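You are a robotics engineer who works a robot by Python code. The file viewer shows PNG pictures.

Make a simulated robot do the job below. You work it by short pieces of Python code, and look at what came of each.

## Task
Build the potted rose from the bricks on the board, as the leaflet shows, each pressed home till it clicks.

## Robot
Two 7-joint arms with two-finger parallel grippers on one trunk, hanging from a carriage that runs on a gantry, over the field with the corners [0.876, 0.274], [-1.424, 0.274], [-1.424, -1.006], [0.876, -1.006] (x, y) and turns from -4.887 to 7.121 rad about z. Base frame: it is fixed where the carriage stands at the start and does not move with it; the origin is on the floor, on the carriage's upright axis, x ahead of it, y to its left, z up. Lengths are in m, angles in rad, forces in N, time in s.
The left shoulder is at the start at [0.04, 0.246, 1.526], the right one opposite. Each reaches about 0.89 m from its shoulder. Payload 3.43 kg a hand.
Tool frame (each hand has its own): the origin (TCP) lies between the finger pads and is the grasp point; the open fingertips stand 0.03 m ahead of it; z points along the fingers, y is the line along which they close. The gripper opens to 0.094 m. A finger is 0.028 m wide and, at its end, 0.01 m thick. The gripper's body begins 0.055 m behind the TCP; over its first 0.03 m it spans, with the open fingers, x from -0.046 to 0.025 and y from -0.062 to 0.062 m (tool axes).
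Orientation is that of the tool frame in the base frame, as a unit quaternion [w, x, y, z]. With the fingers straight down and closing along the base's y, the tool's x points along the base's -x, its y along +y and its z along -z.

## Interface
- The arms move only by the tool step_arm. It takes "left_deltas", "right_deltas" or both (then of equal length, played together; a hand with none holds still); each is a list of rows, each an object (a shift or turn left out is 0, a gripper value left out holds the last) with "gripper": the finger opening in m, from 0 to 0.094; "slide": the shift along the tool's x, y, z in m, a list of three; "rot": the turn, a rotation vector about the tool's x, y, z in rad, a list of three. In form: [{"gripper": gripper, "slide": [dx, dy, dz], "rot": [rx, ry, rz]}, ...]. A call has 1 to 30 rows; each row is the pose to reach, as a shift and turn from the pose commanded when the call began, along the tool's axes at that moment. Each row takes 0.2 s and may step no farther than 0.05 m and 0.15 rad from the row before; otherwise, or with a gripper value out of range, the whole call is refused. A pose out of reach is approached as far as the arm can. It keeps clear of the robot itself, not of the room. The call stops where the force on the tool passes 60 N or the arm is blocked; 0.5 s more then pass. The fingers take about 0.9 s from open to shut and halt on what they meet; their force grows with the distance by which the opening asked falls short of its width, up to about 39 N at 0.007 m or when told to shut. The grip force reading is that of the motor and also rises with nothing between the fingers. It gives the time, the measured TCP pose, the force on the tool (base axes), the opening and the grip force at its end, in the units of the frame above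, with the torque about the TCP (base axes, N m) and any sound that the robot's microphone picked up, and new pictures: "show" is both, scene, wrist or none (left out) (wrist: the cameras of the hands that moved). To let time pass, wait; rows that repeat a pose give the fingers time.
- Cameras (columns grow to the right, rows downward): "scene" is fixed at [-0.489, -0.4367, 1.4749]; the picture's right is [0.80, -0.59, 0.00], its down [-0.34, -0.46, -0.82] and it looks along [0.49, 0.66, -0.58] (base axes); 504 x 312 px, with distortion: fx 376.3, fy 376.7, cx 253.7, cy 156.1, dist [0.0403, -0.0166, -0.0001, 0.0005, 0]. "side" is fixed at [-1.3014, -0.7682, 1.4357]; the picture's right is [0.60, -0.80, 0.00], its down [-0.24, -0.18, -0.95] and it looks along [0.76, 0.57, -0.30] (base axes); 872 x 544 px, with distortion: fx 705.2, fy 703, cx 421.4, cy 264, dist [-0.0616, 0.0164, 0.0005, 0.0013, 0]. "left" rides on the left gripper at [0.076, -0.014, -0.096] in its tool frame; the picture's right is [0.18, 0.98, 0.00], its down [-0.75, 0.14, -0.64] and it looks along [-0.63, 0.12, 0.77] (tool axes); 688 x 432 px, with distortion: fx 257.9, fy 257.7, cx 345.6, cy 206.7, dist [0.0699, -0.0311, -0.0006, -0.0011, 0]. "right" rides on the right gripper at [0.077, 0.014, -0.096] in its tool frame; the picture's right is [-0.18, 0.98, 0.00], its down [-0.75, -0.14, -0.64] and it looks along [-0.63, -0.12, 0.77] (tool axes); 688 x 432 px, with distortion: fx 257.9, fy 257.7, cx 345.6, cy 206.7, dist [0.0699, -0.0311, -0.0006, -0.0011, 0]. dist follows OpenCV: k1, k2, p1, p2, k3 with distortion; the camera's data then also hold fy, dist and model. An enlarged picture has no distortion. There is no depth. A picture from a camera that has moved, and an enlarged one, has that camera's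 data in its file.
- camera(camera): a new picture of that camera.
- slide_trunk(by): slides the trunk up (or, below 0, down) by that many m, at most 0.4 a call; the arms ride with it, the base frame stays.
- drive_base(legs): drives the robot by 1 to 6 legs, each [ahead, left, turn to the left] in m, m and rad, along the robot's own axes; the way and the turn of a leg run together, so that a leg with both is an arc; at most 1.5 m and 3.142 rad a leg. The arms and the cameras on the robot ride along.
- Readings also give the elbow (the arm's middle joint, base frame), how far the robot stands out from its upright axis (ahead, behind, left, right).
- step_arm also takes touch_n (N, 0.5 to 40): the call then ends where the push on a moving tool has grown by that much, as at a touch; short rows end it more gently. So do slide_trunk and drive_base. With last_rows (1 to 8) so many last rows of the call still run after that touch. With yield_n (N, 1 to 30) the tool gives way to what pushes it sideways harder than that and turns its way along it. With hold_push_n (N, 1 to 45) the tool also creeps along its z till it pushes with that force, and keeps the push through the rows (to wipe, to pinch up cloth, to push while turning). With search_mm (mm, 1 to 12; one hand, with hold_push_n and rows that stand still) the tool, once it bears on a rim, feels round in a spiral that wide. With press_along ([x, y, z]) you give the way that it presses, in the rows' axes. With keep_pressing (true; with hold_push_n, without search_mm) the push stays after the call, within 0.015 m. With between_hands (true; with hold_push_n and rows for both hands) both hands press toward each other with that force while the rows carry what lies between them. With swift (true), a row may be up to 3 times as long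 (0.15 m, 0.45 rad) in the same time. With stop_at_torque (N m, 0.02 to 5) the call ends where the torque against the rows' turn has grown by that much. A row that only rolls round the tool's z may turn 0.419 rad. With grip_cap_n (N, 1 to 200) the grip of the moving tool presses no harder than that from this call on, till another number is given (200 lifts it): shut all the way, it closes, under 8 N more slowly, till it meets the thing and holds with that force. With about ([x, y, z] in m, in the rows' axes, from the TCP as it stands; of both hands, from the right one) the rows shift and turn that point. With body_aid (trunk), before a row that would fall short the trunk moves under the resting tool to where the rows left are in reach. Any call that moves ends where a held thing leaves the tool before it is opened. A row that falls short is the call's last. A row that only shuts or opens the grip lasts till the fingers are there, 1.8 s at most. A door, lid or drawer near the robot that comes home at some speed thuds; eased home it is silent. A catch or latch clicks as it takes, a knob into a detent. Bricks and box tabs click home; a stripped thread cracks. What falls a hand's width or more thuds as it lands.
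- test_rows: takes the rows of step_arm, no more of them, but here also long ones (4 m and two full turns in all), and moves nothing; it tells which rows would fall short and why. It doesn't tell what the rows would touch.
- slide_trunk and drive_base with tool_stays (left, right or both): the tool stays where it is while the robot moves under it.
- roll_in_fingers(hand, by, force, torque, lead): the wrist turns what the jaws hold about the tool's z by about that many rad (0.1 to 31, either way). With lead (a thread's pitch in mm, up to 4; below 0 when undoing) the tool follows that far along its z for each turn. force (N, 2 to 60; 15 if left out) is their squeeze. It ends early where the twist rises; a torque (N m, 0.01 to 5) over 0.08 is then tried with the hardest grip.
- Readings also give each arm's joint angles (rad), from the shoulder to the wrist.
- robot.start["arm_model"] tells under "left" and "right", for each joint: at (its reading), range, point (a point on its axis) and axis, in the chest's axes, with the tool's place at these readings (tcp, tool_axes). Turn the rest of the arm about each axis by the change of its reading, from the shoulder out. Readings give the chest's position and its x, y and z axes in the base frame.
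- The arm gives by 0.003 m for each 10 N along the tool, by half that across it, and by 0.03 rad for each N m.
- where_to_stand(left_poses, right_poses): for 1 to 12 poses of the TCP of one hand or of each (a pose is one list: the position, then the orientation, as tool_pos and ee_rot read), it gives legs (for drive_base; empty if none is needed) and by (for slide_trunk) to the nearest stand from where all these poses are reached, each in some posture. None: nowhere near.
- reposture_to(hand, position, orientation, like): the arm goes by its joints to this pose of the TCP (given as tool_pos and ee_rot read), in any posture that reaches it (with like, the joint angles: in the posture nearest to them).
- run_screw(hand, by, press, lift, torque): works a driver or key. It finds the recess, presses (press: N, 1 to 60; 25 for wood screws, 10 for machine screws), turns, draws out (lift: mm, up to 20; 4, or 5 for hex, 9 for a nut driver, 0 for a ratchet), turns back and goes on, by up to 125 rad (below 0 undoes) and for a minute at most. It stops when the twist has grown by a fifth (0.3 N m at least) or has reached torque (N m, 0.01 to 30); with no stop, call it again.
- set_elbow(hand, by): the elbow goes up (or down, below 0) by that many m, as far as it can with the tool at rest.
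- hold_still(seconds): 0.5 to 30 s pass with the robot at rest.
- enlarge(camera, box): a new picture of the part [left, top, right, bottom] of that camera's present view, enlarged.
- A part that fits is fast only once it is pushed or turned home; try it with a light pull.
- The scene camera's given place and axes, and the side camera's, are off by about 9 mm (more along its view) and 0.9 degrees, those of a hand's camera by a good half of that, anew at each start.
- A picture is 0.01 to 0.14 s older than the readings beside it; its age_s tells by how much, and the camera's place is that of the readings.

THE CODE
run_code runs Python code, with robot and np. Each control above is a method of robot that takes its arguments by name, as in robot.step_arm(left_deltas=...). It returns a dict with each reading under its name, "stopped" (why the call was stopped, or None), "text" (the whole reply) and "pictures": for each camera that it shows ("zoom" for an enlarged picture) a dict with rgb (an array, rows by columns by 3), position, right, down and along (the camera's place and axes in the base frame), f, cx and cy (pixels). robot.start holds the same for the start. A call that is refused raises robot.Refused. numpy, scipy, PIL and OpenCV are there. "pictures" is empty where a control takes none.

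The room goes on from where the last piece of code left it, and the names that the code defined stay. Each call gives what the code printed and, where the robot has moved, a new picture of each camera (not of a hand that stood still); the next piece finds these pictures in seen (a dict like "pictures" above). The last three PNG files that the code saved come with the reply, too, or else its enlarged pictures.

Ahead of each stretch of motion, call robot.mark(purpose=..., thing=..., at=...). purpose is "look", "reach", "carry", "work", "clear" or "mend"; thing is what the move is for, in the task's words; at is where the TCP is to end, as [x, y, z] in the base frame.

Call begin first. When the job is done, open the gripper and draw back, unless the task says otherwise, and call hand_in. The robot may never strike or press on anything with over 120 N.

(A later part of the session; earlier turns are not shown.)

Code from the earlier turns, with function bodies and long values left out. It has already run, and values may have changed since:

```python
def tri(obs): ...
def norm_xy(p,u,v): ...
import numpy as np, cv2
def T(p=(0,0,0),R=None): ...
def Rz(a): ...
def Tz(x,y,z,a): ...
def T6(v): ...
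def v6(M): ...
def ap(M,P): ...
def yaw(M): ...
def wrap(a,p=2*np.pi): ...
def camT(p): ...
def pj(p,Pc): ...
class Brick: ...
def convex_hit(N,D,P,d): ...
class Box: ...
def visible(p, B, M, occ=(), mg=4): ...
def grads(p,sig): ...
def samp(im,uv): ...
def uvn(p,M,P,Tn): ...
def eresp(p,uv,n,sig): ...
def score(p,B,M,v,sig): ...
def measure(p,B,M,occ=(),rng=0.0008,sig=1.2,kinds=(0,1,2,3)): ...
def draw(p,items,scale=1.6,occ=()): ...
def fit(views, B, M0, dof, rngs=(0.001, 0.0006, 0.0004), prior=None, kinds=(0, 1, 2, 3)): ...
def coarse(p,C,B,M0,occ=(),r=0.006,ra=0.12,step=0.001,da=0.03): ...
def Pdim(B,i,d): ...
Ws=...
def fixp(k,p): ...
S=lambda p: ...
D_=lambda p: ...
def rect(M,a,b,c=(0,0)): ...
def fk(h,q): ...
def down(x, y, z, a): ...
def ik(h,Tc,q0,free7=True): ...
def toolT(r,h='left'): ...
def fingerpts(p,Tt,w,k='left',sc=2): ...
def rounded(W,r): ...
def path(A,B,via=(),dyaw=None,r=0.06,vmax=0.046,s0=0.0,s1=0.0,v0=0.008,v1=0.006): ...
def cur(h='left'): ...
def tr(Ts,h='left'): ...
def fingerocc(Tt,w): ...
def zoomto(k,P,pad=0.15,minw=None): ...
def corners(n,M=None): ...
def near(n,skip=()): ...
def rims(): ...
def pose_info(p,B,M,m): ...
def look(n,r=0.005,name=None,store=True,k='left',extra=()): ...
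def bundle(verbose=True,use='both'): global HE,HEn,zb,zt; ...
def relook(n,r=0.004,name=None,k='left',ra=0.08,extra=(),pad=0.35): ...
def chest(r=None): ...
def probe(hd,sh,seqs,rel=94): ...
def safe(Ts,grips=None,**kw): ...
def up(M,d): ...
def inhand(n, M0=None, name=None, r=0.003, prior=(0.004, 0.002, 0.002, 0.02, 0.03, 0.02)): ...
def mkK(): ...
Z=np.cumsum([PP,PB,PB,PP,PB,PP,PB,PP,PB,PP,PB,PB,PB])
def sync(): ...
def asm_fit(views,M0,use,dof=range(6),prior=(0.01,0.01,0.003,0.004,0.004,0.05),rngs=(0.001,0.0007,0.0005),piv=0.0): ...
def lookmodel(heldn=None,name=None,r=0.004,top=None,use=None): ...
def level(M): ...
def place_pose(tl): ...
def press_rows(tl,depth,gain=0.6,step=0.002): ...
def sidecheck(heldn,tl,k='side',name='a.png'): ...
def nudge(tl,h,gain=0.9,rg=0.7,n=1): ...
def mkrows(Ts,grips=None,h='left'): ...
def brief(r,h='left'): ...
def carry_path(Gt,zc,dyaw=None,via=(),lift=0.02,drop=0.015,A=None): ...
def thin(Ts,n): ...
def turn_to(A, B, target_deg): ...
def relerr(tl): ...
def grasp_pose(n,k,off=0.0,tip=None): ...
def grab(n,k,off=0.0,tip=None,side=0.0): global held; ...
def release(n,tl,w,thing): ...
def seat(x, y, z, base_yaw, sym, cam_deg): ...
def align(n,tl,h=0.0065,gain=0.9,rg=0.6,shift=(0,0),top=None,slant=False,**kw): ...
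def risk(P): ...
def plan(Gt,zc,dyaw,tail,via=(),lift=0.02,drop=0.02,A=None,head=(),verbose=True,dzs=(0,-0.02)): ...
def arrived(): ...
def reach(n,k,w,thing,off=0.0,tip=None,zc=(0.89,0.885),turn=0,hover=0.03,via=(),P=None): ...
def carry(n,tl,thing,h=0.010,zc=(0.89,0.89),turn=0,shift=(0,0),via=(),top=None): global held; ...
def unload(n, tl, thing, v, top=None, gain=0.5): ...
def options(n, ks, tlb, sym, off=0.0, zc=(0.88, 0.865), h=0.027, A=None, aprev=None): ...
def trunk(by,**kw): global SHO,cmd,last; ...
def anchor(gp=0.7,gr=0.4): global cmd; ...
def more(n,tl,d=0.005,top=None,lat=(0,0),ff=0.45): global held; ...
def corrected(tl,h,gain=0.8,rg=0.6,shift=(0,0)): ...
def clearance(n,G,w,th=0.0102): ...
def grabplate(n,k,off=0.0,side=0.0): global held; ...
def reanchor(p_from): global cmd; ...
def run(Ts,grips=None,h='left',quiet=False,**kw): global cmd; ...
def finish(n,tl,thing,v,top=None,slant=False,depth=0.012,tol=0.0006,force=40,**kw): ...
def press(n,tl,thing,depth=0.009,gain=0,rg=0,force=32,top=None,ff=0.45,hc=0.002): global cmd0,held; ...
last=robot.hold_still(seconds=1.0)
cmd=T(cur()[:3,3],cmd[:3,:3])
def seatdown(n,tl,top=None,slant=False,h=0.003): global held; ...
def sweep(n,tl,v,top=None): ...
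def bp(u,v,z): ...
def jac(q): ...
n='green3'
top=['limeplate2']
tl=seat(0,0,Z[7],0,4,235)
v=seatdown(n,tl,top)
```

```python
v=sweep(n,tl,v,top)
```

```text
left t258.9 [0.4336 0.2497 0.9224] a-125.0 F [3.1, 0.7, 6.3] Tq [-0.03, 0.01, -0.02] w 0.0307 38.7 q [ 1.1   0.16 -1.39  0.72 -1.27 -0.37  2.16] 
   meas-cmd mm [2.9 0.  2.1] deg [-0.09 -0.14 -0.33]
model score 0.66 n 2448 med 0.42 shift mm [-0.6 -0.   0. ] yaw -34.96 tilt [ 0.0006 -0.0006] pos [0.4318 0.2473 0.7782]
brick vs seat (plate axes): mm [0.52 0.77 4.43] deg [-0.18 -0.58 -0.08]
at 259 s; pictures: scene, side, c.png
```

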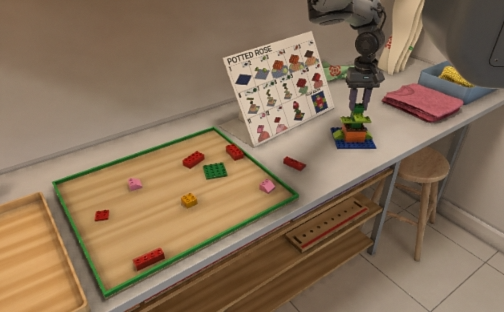

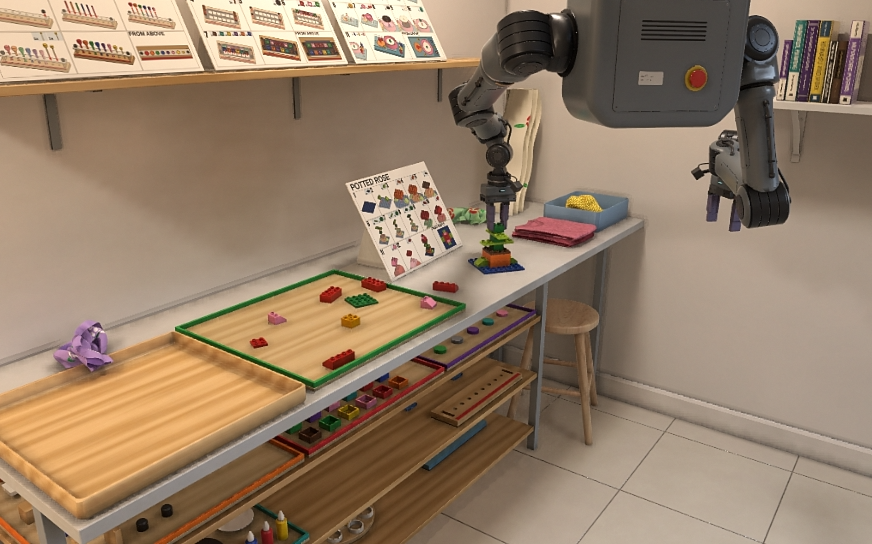

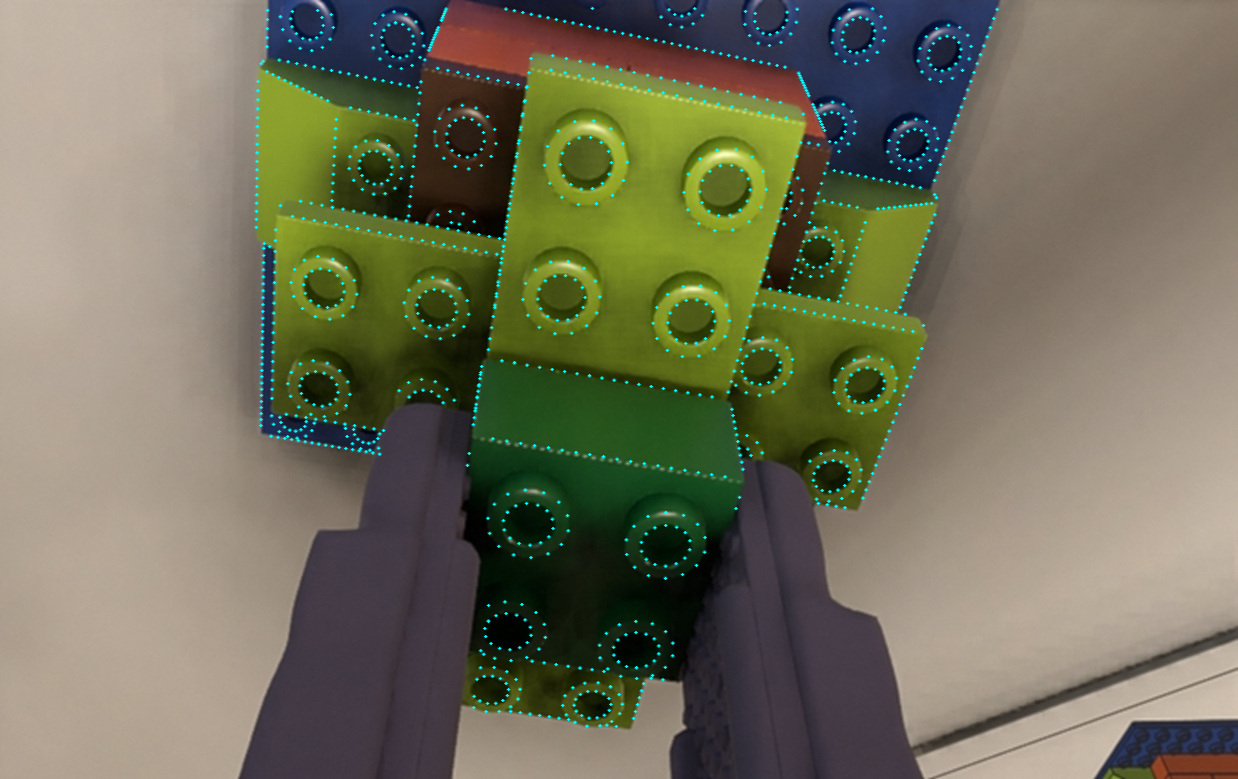

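```python
run([up(cmd,0.0017)]);lookmodel(n,'c.png',r=0.004,top=top);v=relerr(tl)
```

```text
left t259.4 [0.4321 0.2489 0.9216] a-125.0 F [0.8, 1.1, 2.3] Tq [-0.02, -0.01, -0.01] w 0.0307 38.9 q [ 1.1   0.16 -1.39  0.74 -1.27 -0.38  2.16] 
   meas-cmd mm [ 1.4 -0.8 -0.4] deg [-0.25 -0.1  -0.33]
model score 0.671 n 2429 med 0.44 shift mm [-0.8 -0.4  0.2] yaw -35.01 tilt [0.0022 0.0009] pos [0.431  0.247  0.7784]
brick vs seat (plate axes): mm [ 0.16 -0.33  3.42] deg [-0.21 -0.65 -0.03]
at 259 s; pictures: scene, side, c.png
```

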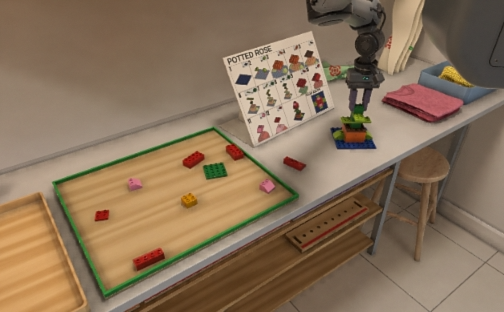

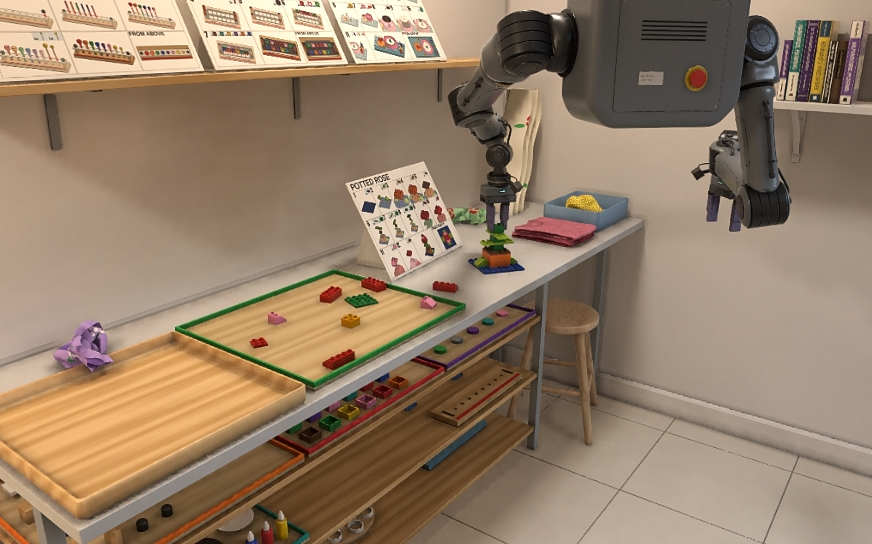

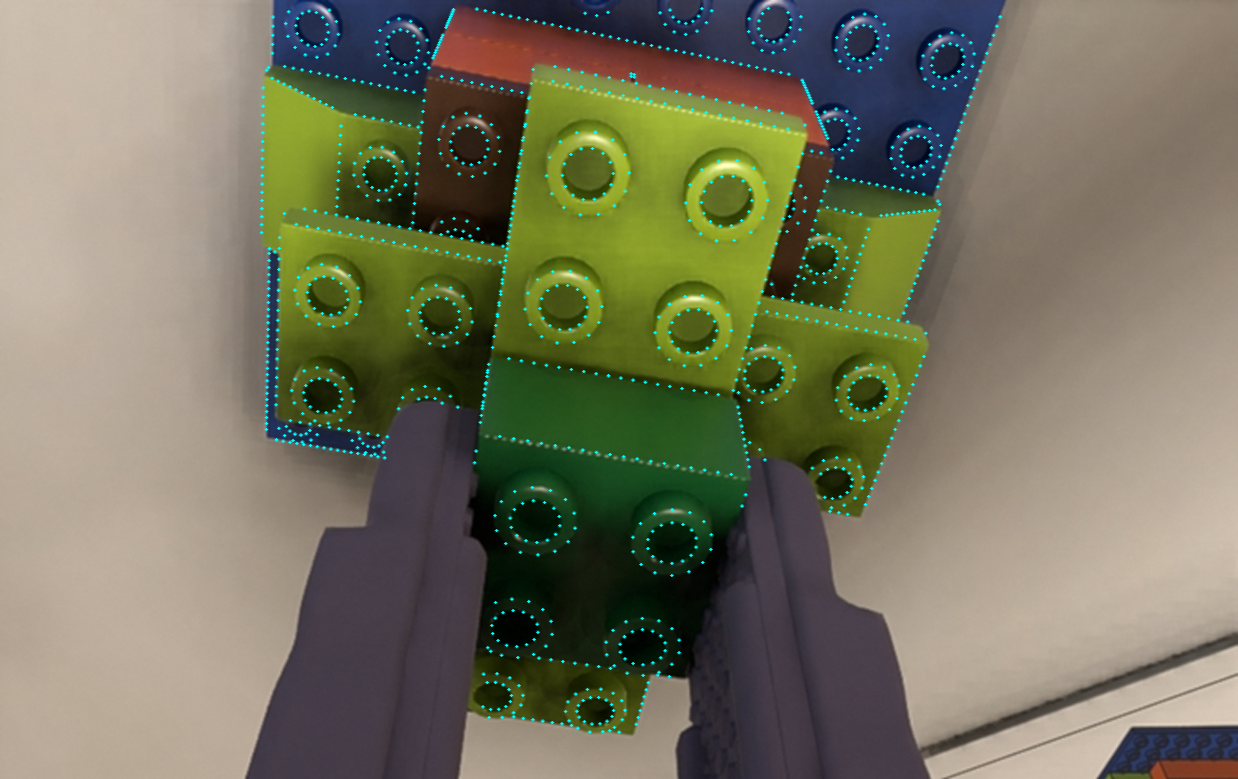

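```python
ck,v=press(n,tl,'green brick',depth=0.009,force=40,top=top);print(ck)
```

```text
left t260.6 [0.432  0.2497 0.9188] a-125.0 F [-0.7, -1.8, 21.2] Tq [-0.02, 0.15, 0.0] w 0.0306 39.0 q [ 1.09  0.16 -1.39  0.73 -1.26 -0.38  2.15] 
   > heard: click
   meas-cmd mm [5.4 2.9 9.2] deg [-0.25 -0.1  -0.33]
held green3 score 0.848 n 161 med 0.3 tool xyz mm [ 2.12 -0.34 37.5 ] yaw 89.9 tilt deg [ 0.31 -0.19]
model score 0.666 n 2053 med 0.52 shift mm [-0.2  0.4  0.6] yaw -35.2 tilt [ 0.0007 -0.0009] pos [0.4308 0.2474 0.779 ]
brick vs seat (plate axes): mm [-0.05  0.51 -0.11] deg [-0.16 -0.53  0.13]
True
at 261 s; pictures: scene, left, side, c.png
```

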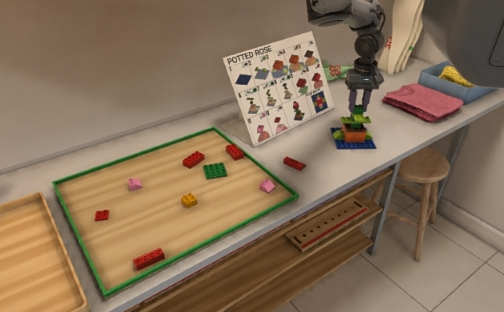

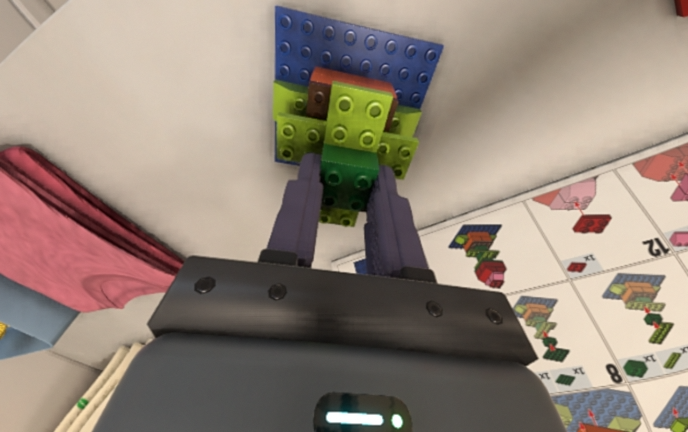

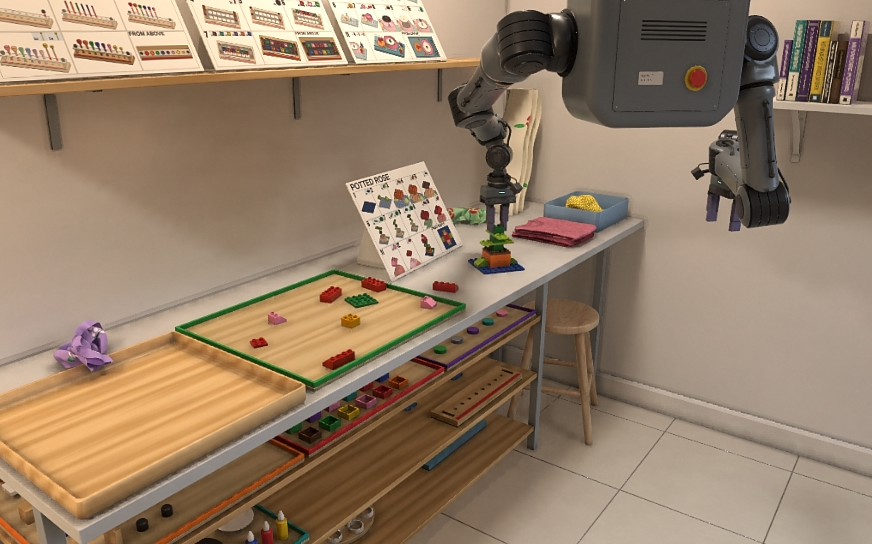

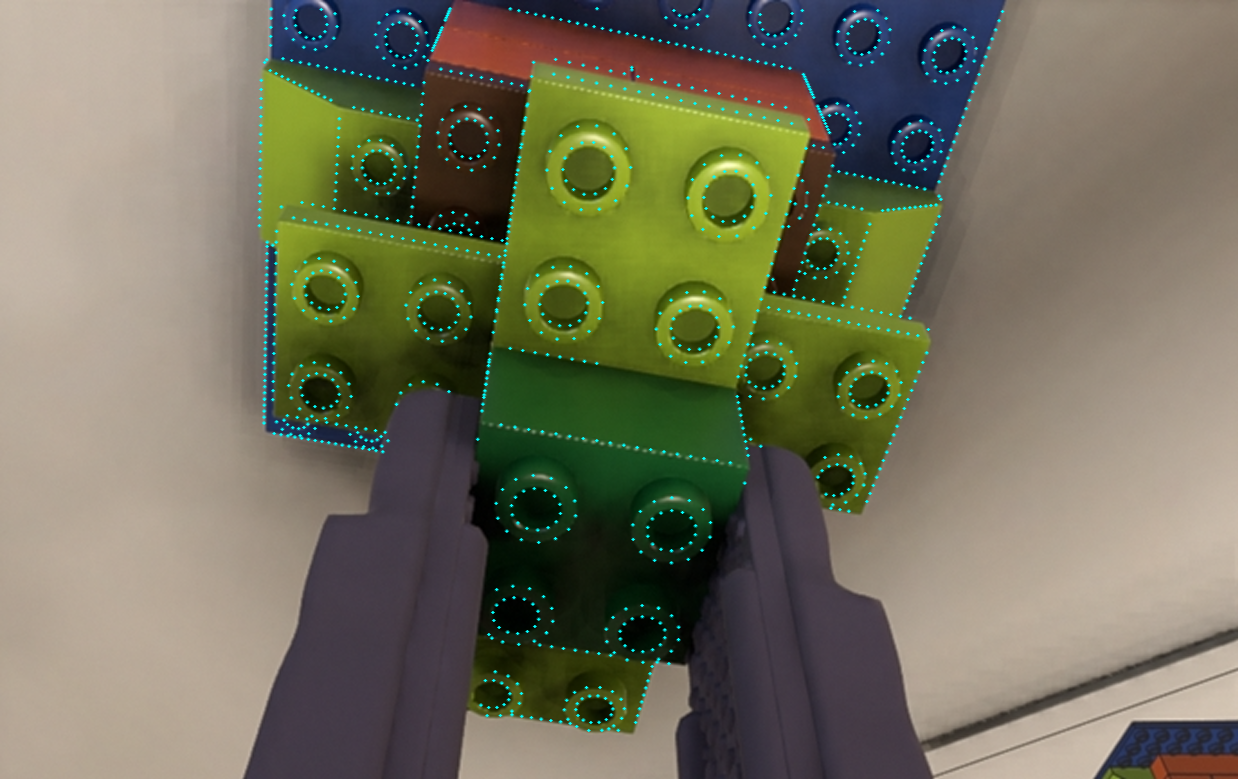

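```python
release(n,tl,0.046,'green brick');anchor(0.7,0)
def sweep(n,tl,v,top=None):
    e=np.linalg.norm(v[:2]);d=Ws['plate'][:3,:3]@np.r_[-v[:2]/e*(e+0.0012),0];Fz=last['left_wrist_force'][2]
    dz=(Fz-3)*0.00045 if Fz>1.5 else -max(0.001,v[2]-0.0035)
    run([T(d*0.5+[0,0,dz])@cmd,T(d+[0,0,dz])@cmd]);lookmodel(n,'c.png',r=0.004,top=top);return relerr(tl)
n='green44';print(np.degrees(yaw(Ws[n])))
for k in range(4): print(k,round(np.degrees(yaw(grasp_pose(n,k)))%360),clearance(n,grasp_pose(n,k),0.078))
```

```text
left t261.7 [0.4319 0.2507 0.9171] a-125.0 F [0.6, 0.8, 0.4] Tq [0.0, -0.01, 0.0] w 0.0463 0.0 q [ 1.1   0.15 -1.39  0.71 -1.26 -0.37  2.14] 
   meas-cmd mm [ 0.6  1.  -2. ] deg [-0.25 -0.1  -0.33]
model score 0.641 n 1529 med 0.46 shift mm [-0.3  0.7 -0.8] yaw -35.04 tilt [0.0017 0.0034] pos [0.4306 0.2481 0.7782]
-20.553079532694145
0 339 {'rim': np.float64(90.3)}
1 69 {'rim': np.float64(69.7)}
2 159 {'rim': np.float64(90.3)}
3 249 {'rim': np.float64(69.7)}
at 262 s; pictures: scene, left, side, 618_zoom.png
```

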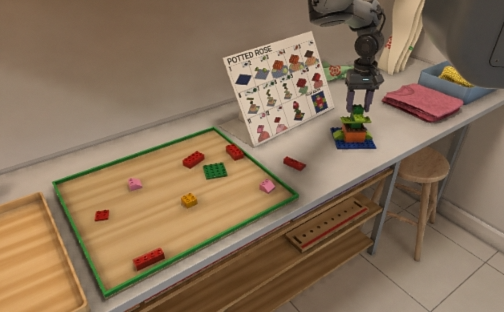

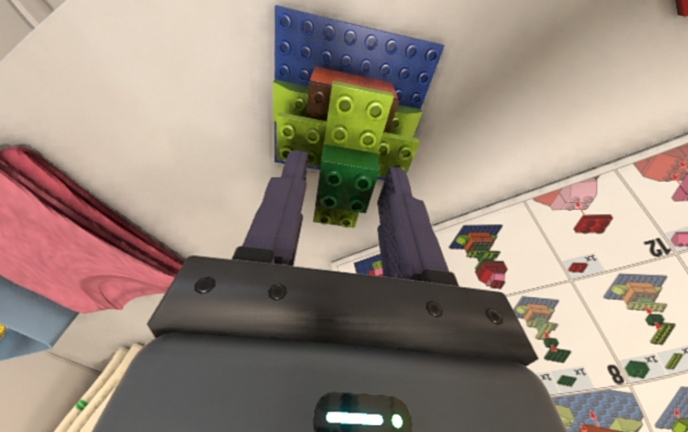

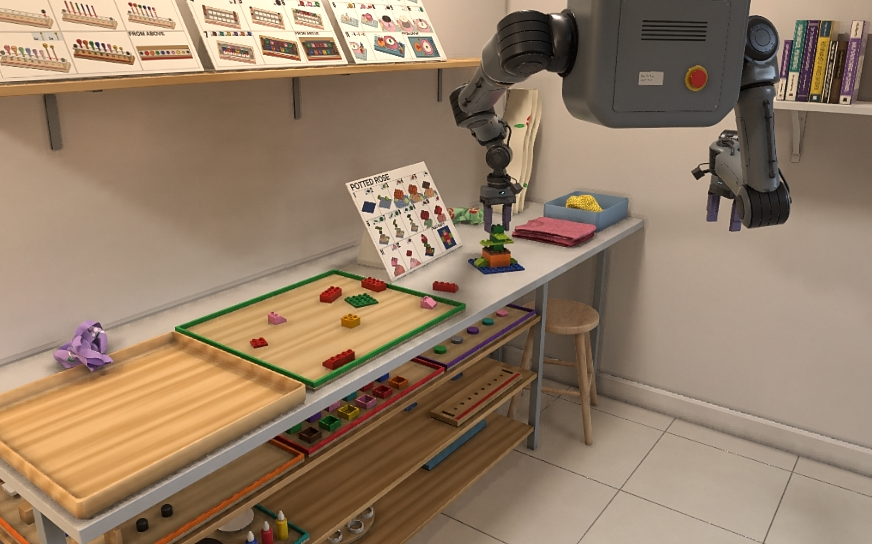

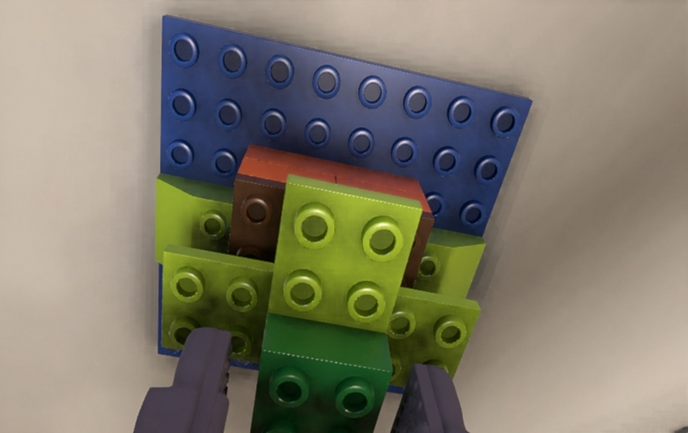

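```python
reach(n,3,0.080,'green square plate',zc=(0.952,0.87),turn=14)
print(clearance(n,grasp_pose(n,3),0.080),last['left_elbow'])
```

```text
plan rows 15 turn 14 (0, 0, 0, 0, 0)
left t265.2 [-0.0492  0.356   0.8483] a-110.9 F [-0.5, -0.4, -0.3] Tq [-0.02, 0.0, 0.0] w 0.0802 0.2 q [ 0.65  1.24 -1.42  1.34 -0.8  -0.11  1.98] 
   meas-cmd mm [2.  2.4 1.2] deg [-0.09 -0.07 -0.38]
green44 left score 0.845 n 590 med 0.25 shift mm [0.1 0.1] deg 0.03
{'rim': np.float64(68.6)} [-0.1935, 0.2109, 1.3145]
at 265 s; pictures: scene, left, side, a.png
```

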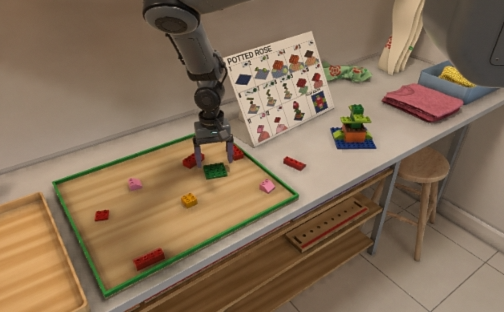

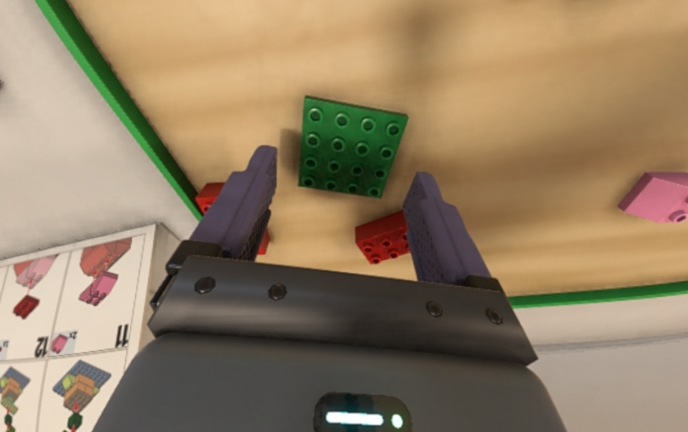

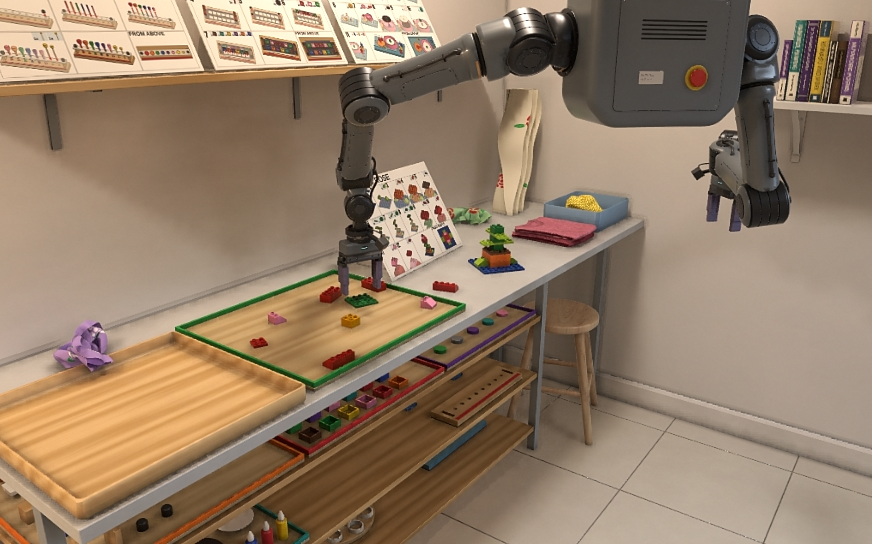

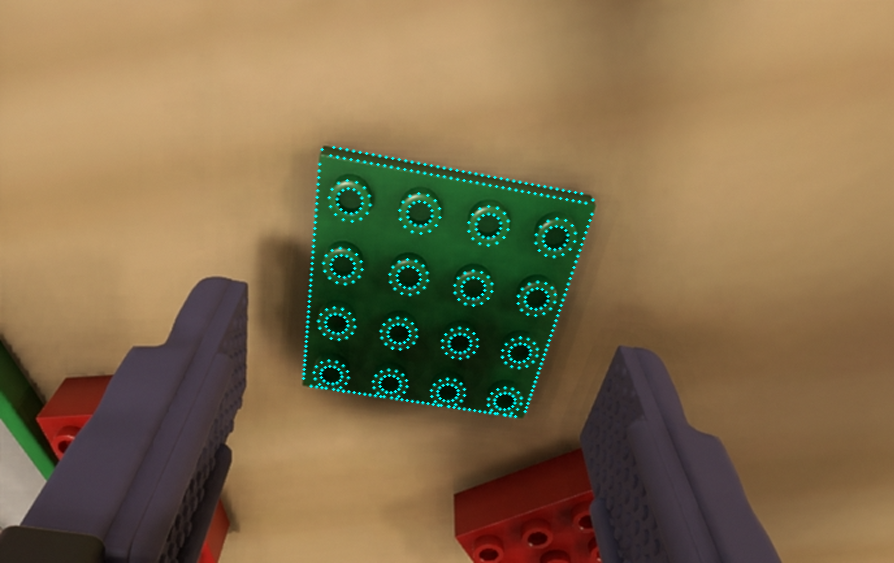

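```python
grabplate(n,3)
tl=seat(0,0,Z[8],0,4,235);print(np.degrees(yaw(place_pose(tl))),place_pose(tl)[:3,3])
```

```text
left t267.6 [-0.0504  0.3564  0.8178] a-110.5 F [-0.7, 0.4, -0.4] Tq [-0.01, -0.01, -0.01] w 0.0806 0.1 q [ 0.65  1.18 -1.48  1.25 -0.74 -0.08  1.97] STOP
   > stopped in row 7 (left hand): the force on the tool changed by as much as was asked; the commanded pose now lies on the row's line, as far along as the tool got
   meas-cmd mm [0. 0. 0.] deg [0. 0. 0.]
green44 left score 0.82 n 580 med 0.25 shift mm [0.5 1.7] deg -0.16
held green44 score 0.874 n 595 med 0.25 tool xyz mm [ 1.04 -0.13 31.43] yaw 89.83 tilt deg [0.09 0.01]
grip 0.0626 38.5 [0.0, -0.3, -0.7]
held green44 score 0.869 n 545 med 0.25 tool xyz mm [ 1.03 -0.19 31.47] yaw 89.88 tilt deg [0.07 0.01]
-124.92267368366542 [0.43128908 0.24958819 0.93125855]
at 269 s; pictures: scene, left, side, 626_zoom.png, 627_zoom.png, 629_zoom.png
```

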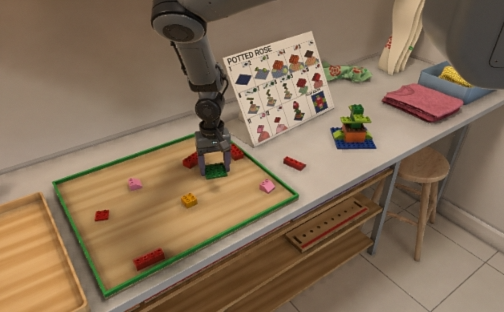

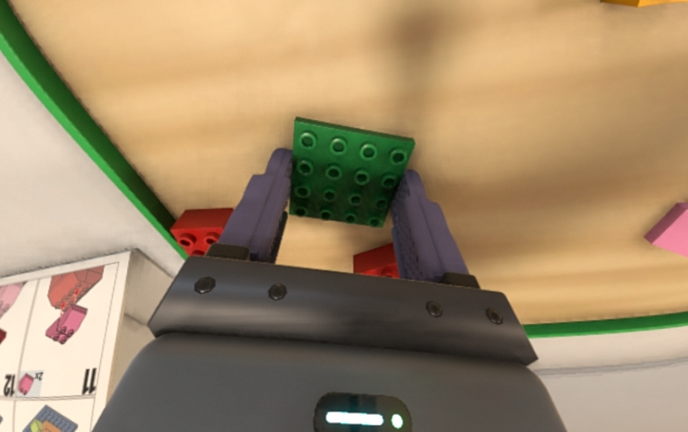

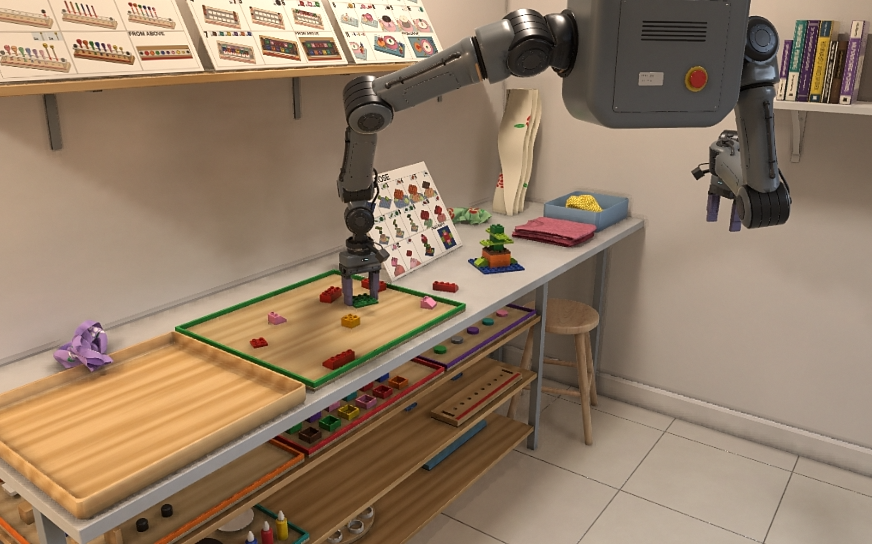

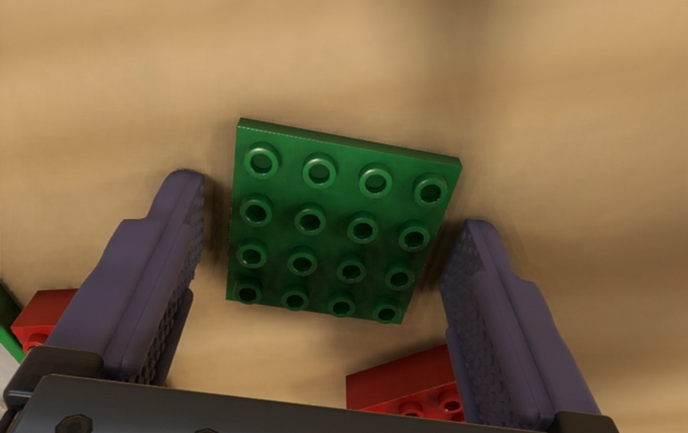

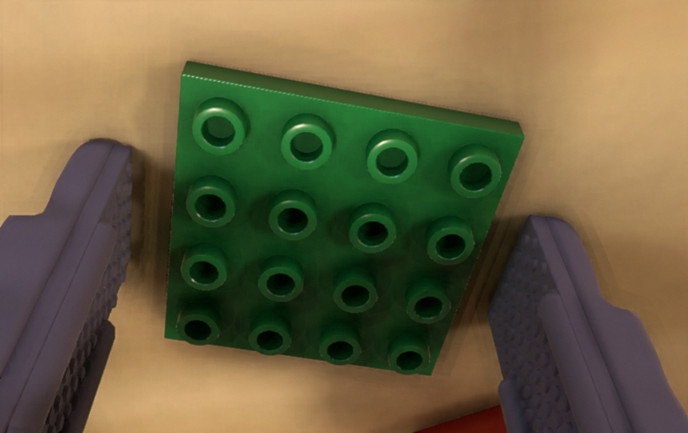

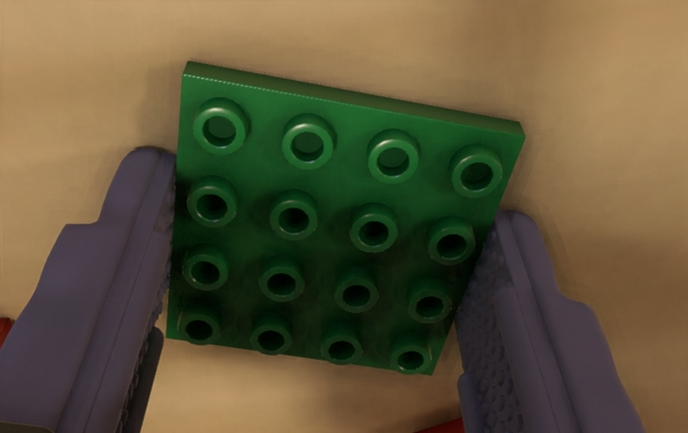

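```python
top=['limeplate2','limeplate1']
v=carry(n,tl,'green square plate',h=0.016,zc=(0.875,0.955),turn=-14,top=top)
```

```text
plan rows 16 turn -14 (0, 0, 0, 0, 0)
left t272.4 [0.4285 0.2469 0.9512] a-124.8 F [-0.1, 0.2, -1.0] Tq [0.03, -0.01, 0.02] w 0.0626 39.5 q [ 1.18  0.22 -1.5   0.89 -1.31 -0.29  2.31] 
   meas-cmd mm [-2.5 -2.2  3.9] deg [ 0.07 -0.27  0.1 ]
held green44 score 0.865 n 547 med 0.25 tool xyz mm [ 1.12 -0.23 31.39] yaw 89.88 tilt deg [ 0.14 -0.02]
model score 0.705 n 1984 med 0.47 shift mm [ 1.4 -0.1  1.3] yaw -34.98 tilt [-0.0003  0.001 ] pos [0.432  0.2481 0.7795]
brick vs seat (plate axes): mm [-1.8  -4.07 18.72] deg [ 0.23 -0.2   0.04]
at 272 s; pictures: scene, left, side, c.png
```

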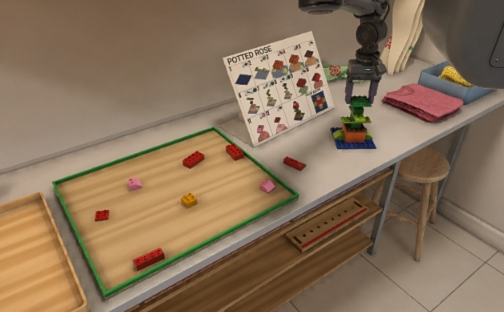

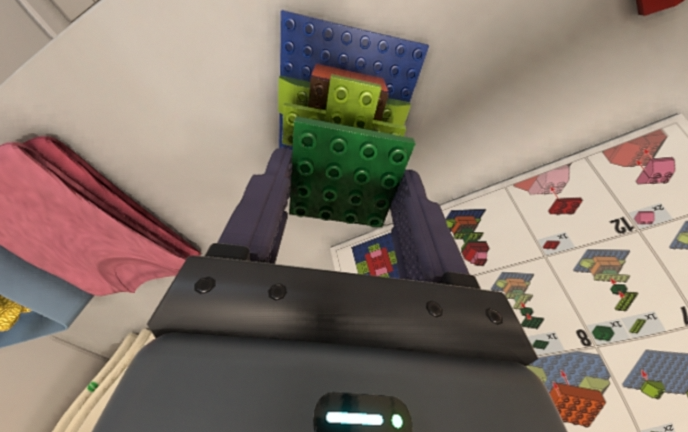

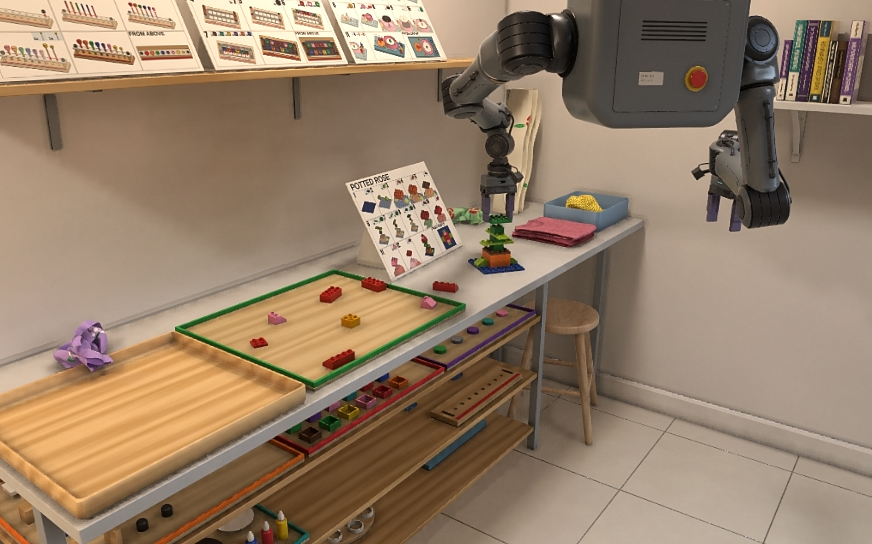

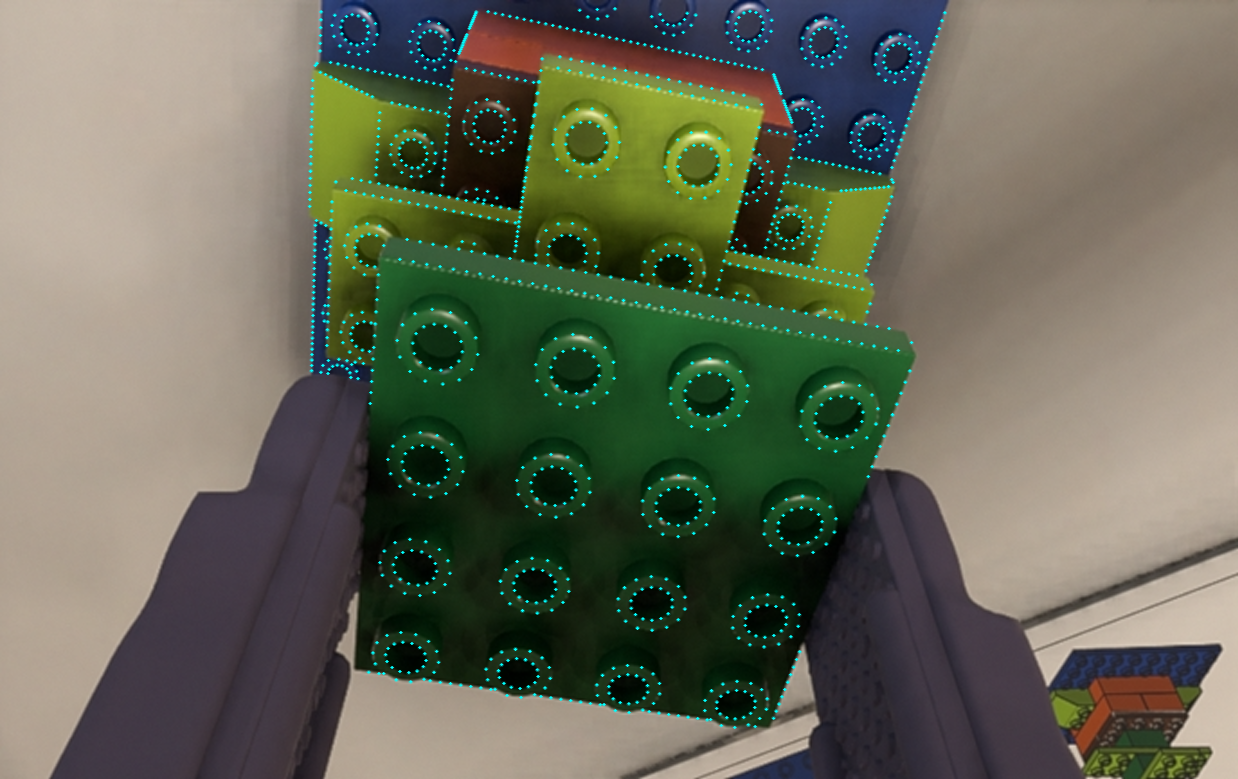

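```python
v=seatdown(n,tl,top,h=0.0035)
```

```text
left t273.4 [0.4329 0.2469 0.9359] a-125.0 F [-1.4, 0.3, 3.4] Tq [0.04, 0.02, 0.02] w 0.0626 39.0 q [ 1.16  0.18 -1.51  0.81 -1.27 -0.28  2.26] 
   meas-cmd mm [ 0.4 -2.6  1.1] deg [-0.06  0.12  0.15]
model score 0.694 n 1861 med 0.48 shift mm [-0.7 -0.6 -0.5] yaw -35.08 tilt [0.0016 0.0044] pos [0.4313 0.2475 0.7789]
brick vs seat (plate axes): mm [ 2.09 -1.22  3.96] deg [ 0.29 -0.22 -0.01]
at 273 s; pictures: scene, left, side, c.png
```

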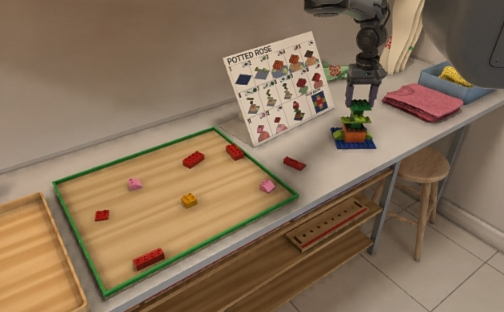

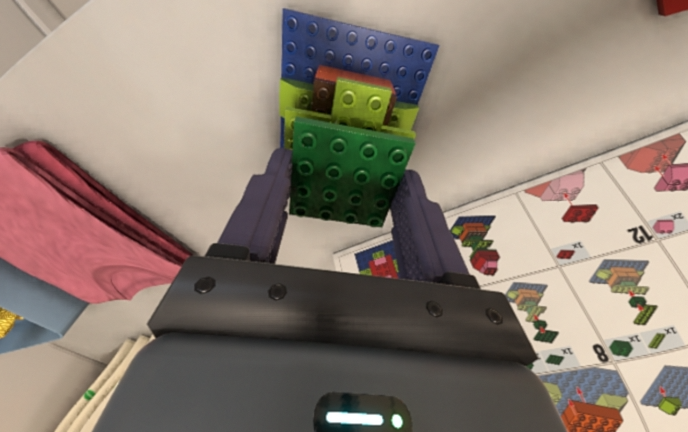

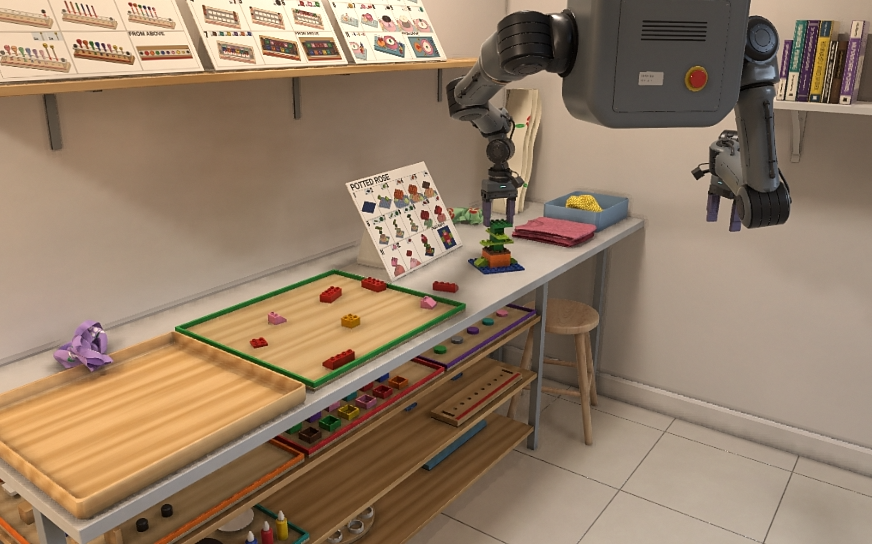

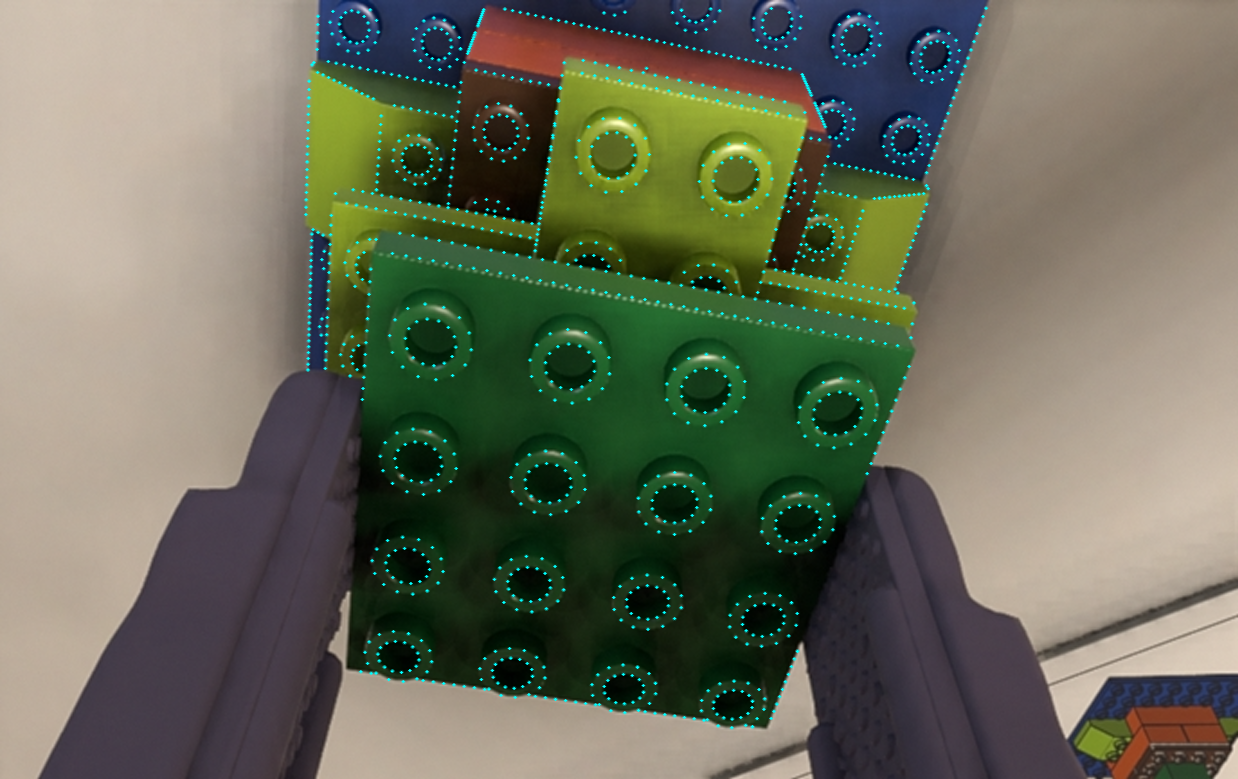

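```python
def sweep(n,tl,v,top=None,extra=0.0012,F0=2.0):
    e=np.linalg.norm(v[:2]);d=Ws['plate'][:3,:3]@np.r_[-v[:2]/e*(e+extra),0];Fz=last['left_wrist_force'][2]
    dz=(Fz-F0)*0.00045 if Fz>1.2 else -max(0.001,v[2]-0.0035)
    run([T(d*0.5+[0,0,dz])@cmd,T(d+[0,0,dz])@cmd]);lookmodel(n,'c.png',r=0.004,top=top);return relerr(tl)
v[1]-=0.0002
v=sweep(n,tl,v,top,extra=0.0008)
```

```text
left t274.3 [0.4328 0.2511 0.9366] a-125.0 F [0.2, -0.9, 3.0] Tq [0.01, 0.01, 0.0] w 0.0626 38.6 q [ 1.16  0.18 -1.51  0.8  -1.27 -0.27  2.26] 
   meas-cmd mm [ 1.5 -1.5  1.2] deg [-0.01  0.02  0.15]
model score 0.677 n 1936 med 0.48 shift mm [0.2 1.2 0.7] yaw -35.04 tilt [0.0008 0.0026] pos [0.4315 0.2487 0.7796]
brick vs seat (plate axes): mm [0.11 1.39 3.98] deg [ 0.28 -0.3  -0.06]
at 274 s; pictures: scene, left, side, c.png
```

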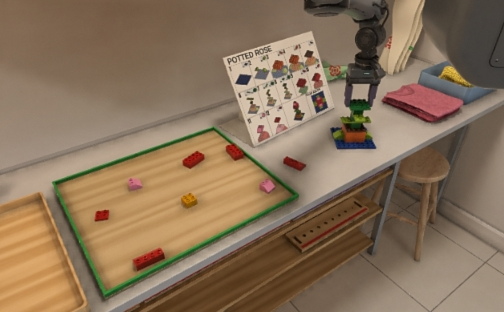

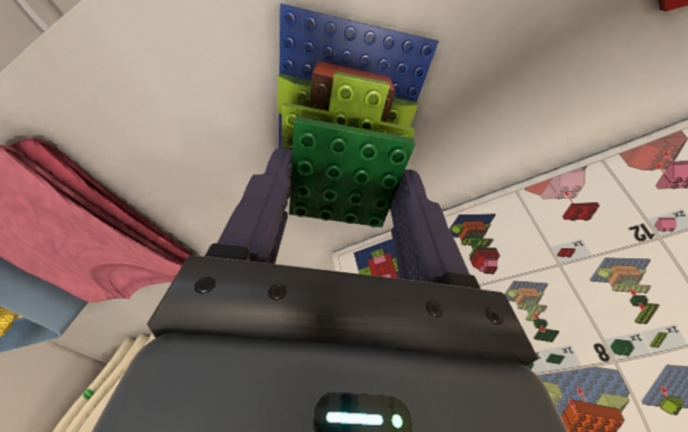

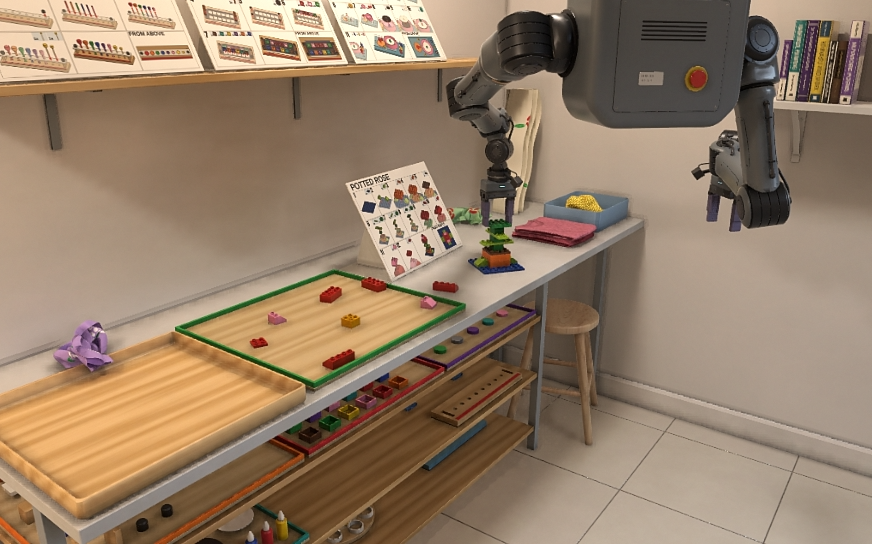

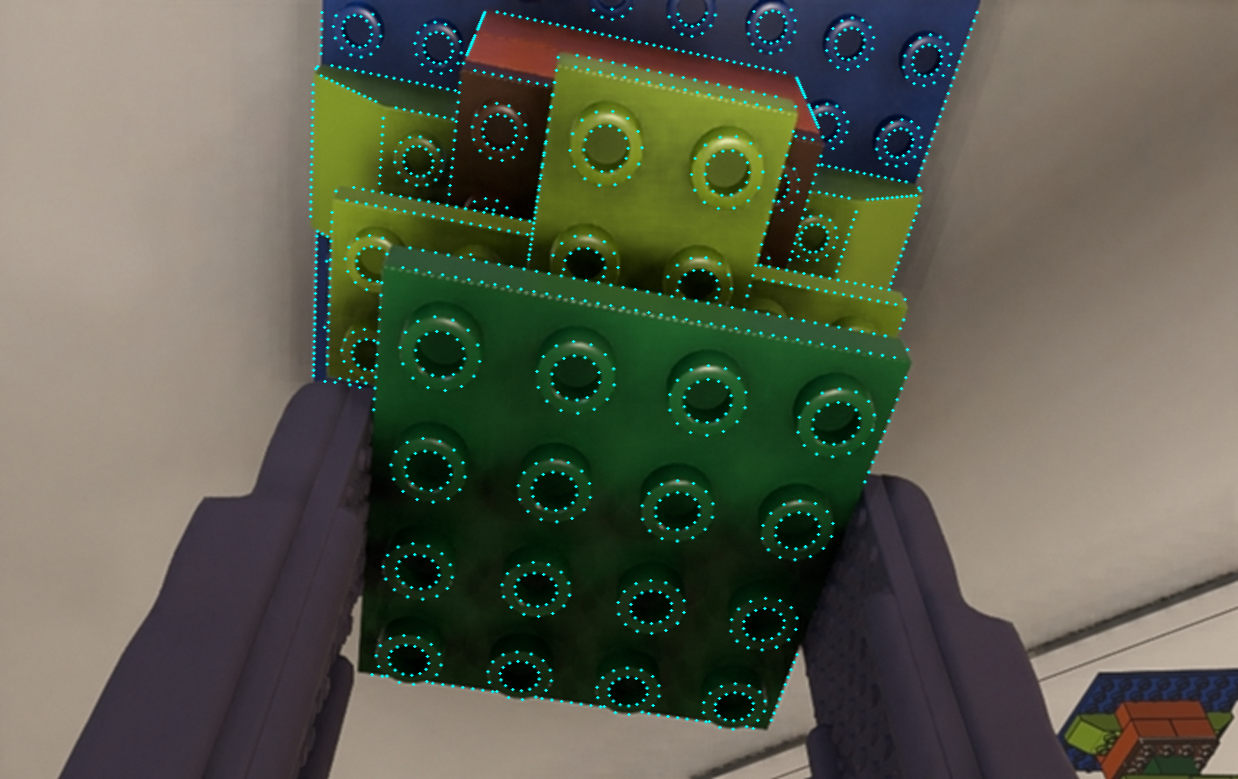

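```python
v[1]-=0.0002
v=sweep(n,tl,v,top,extra=0.001,F0=2.3)
```

```text
left t275.1 [0.4297 0.2494 0.9358] a-124.8 F [0.8, 0.6, 0.3] Tq [0.01, -0.03, 0.02] w 0.0626 38.9 q [ 1.16  0.19 -1.51  0.82 -1.27 -0.28  2.27] 
   meas-cmd mm [-0.2 -1.5  0.1] deg [-0.01  0.02  0.31]
model score 0.663 n 1907 med 0.48 shift mm [-2.  -0.5 -0.1] yaw -34.88 tilt [-0.0004  0.0023] pos [0.4295 0.2481 0.7795]
brick vs seat (plate axes): mm [-0.01 -0.1   3.3 ] deg [ 0.23 -0.25 -0.06]
at 275 s; pictures: scene, side, c.png
```

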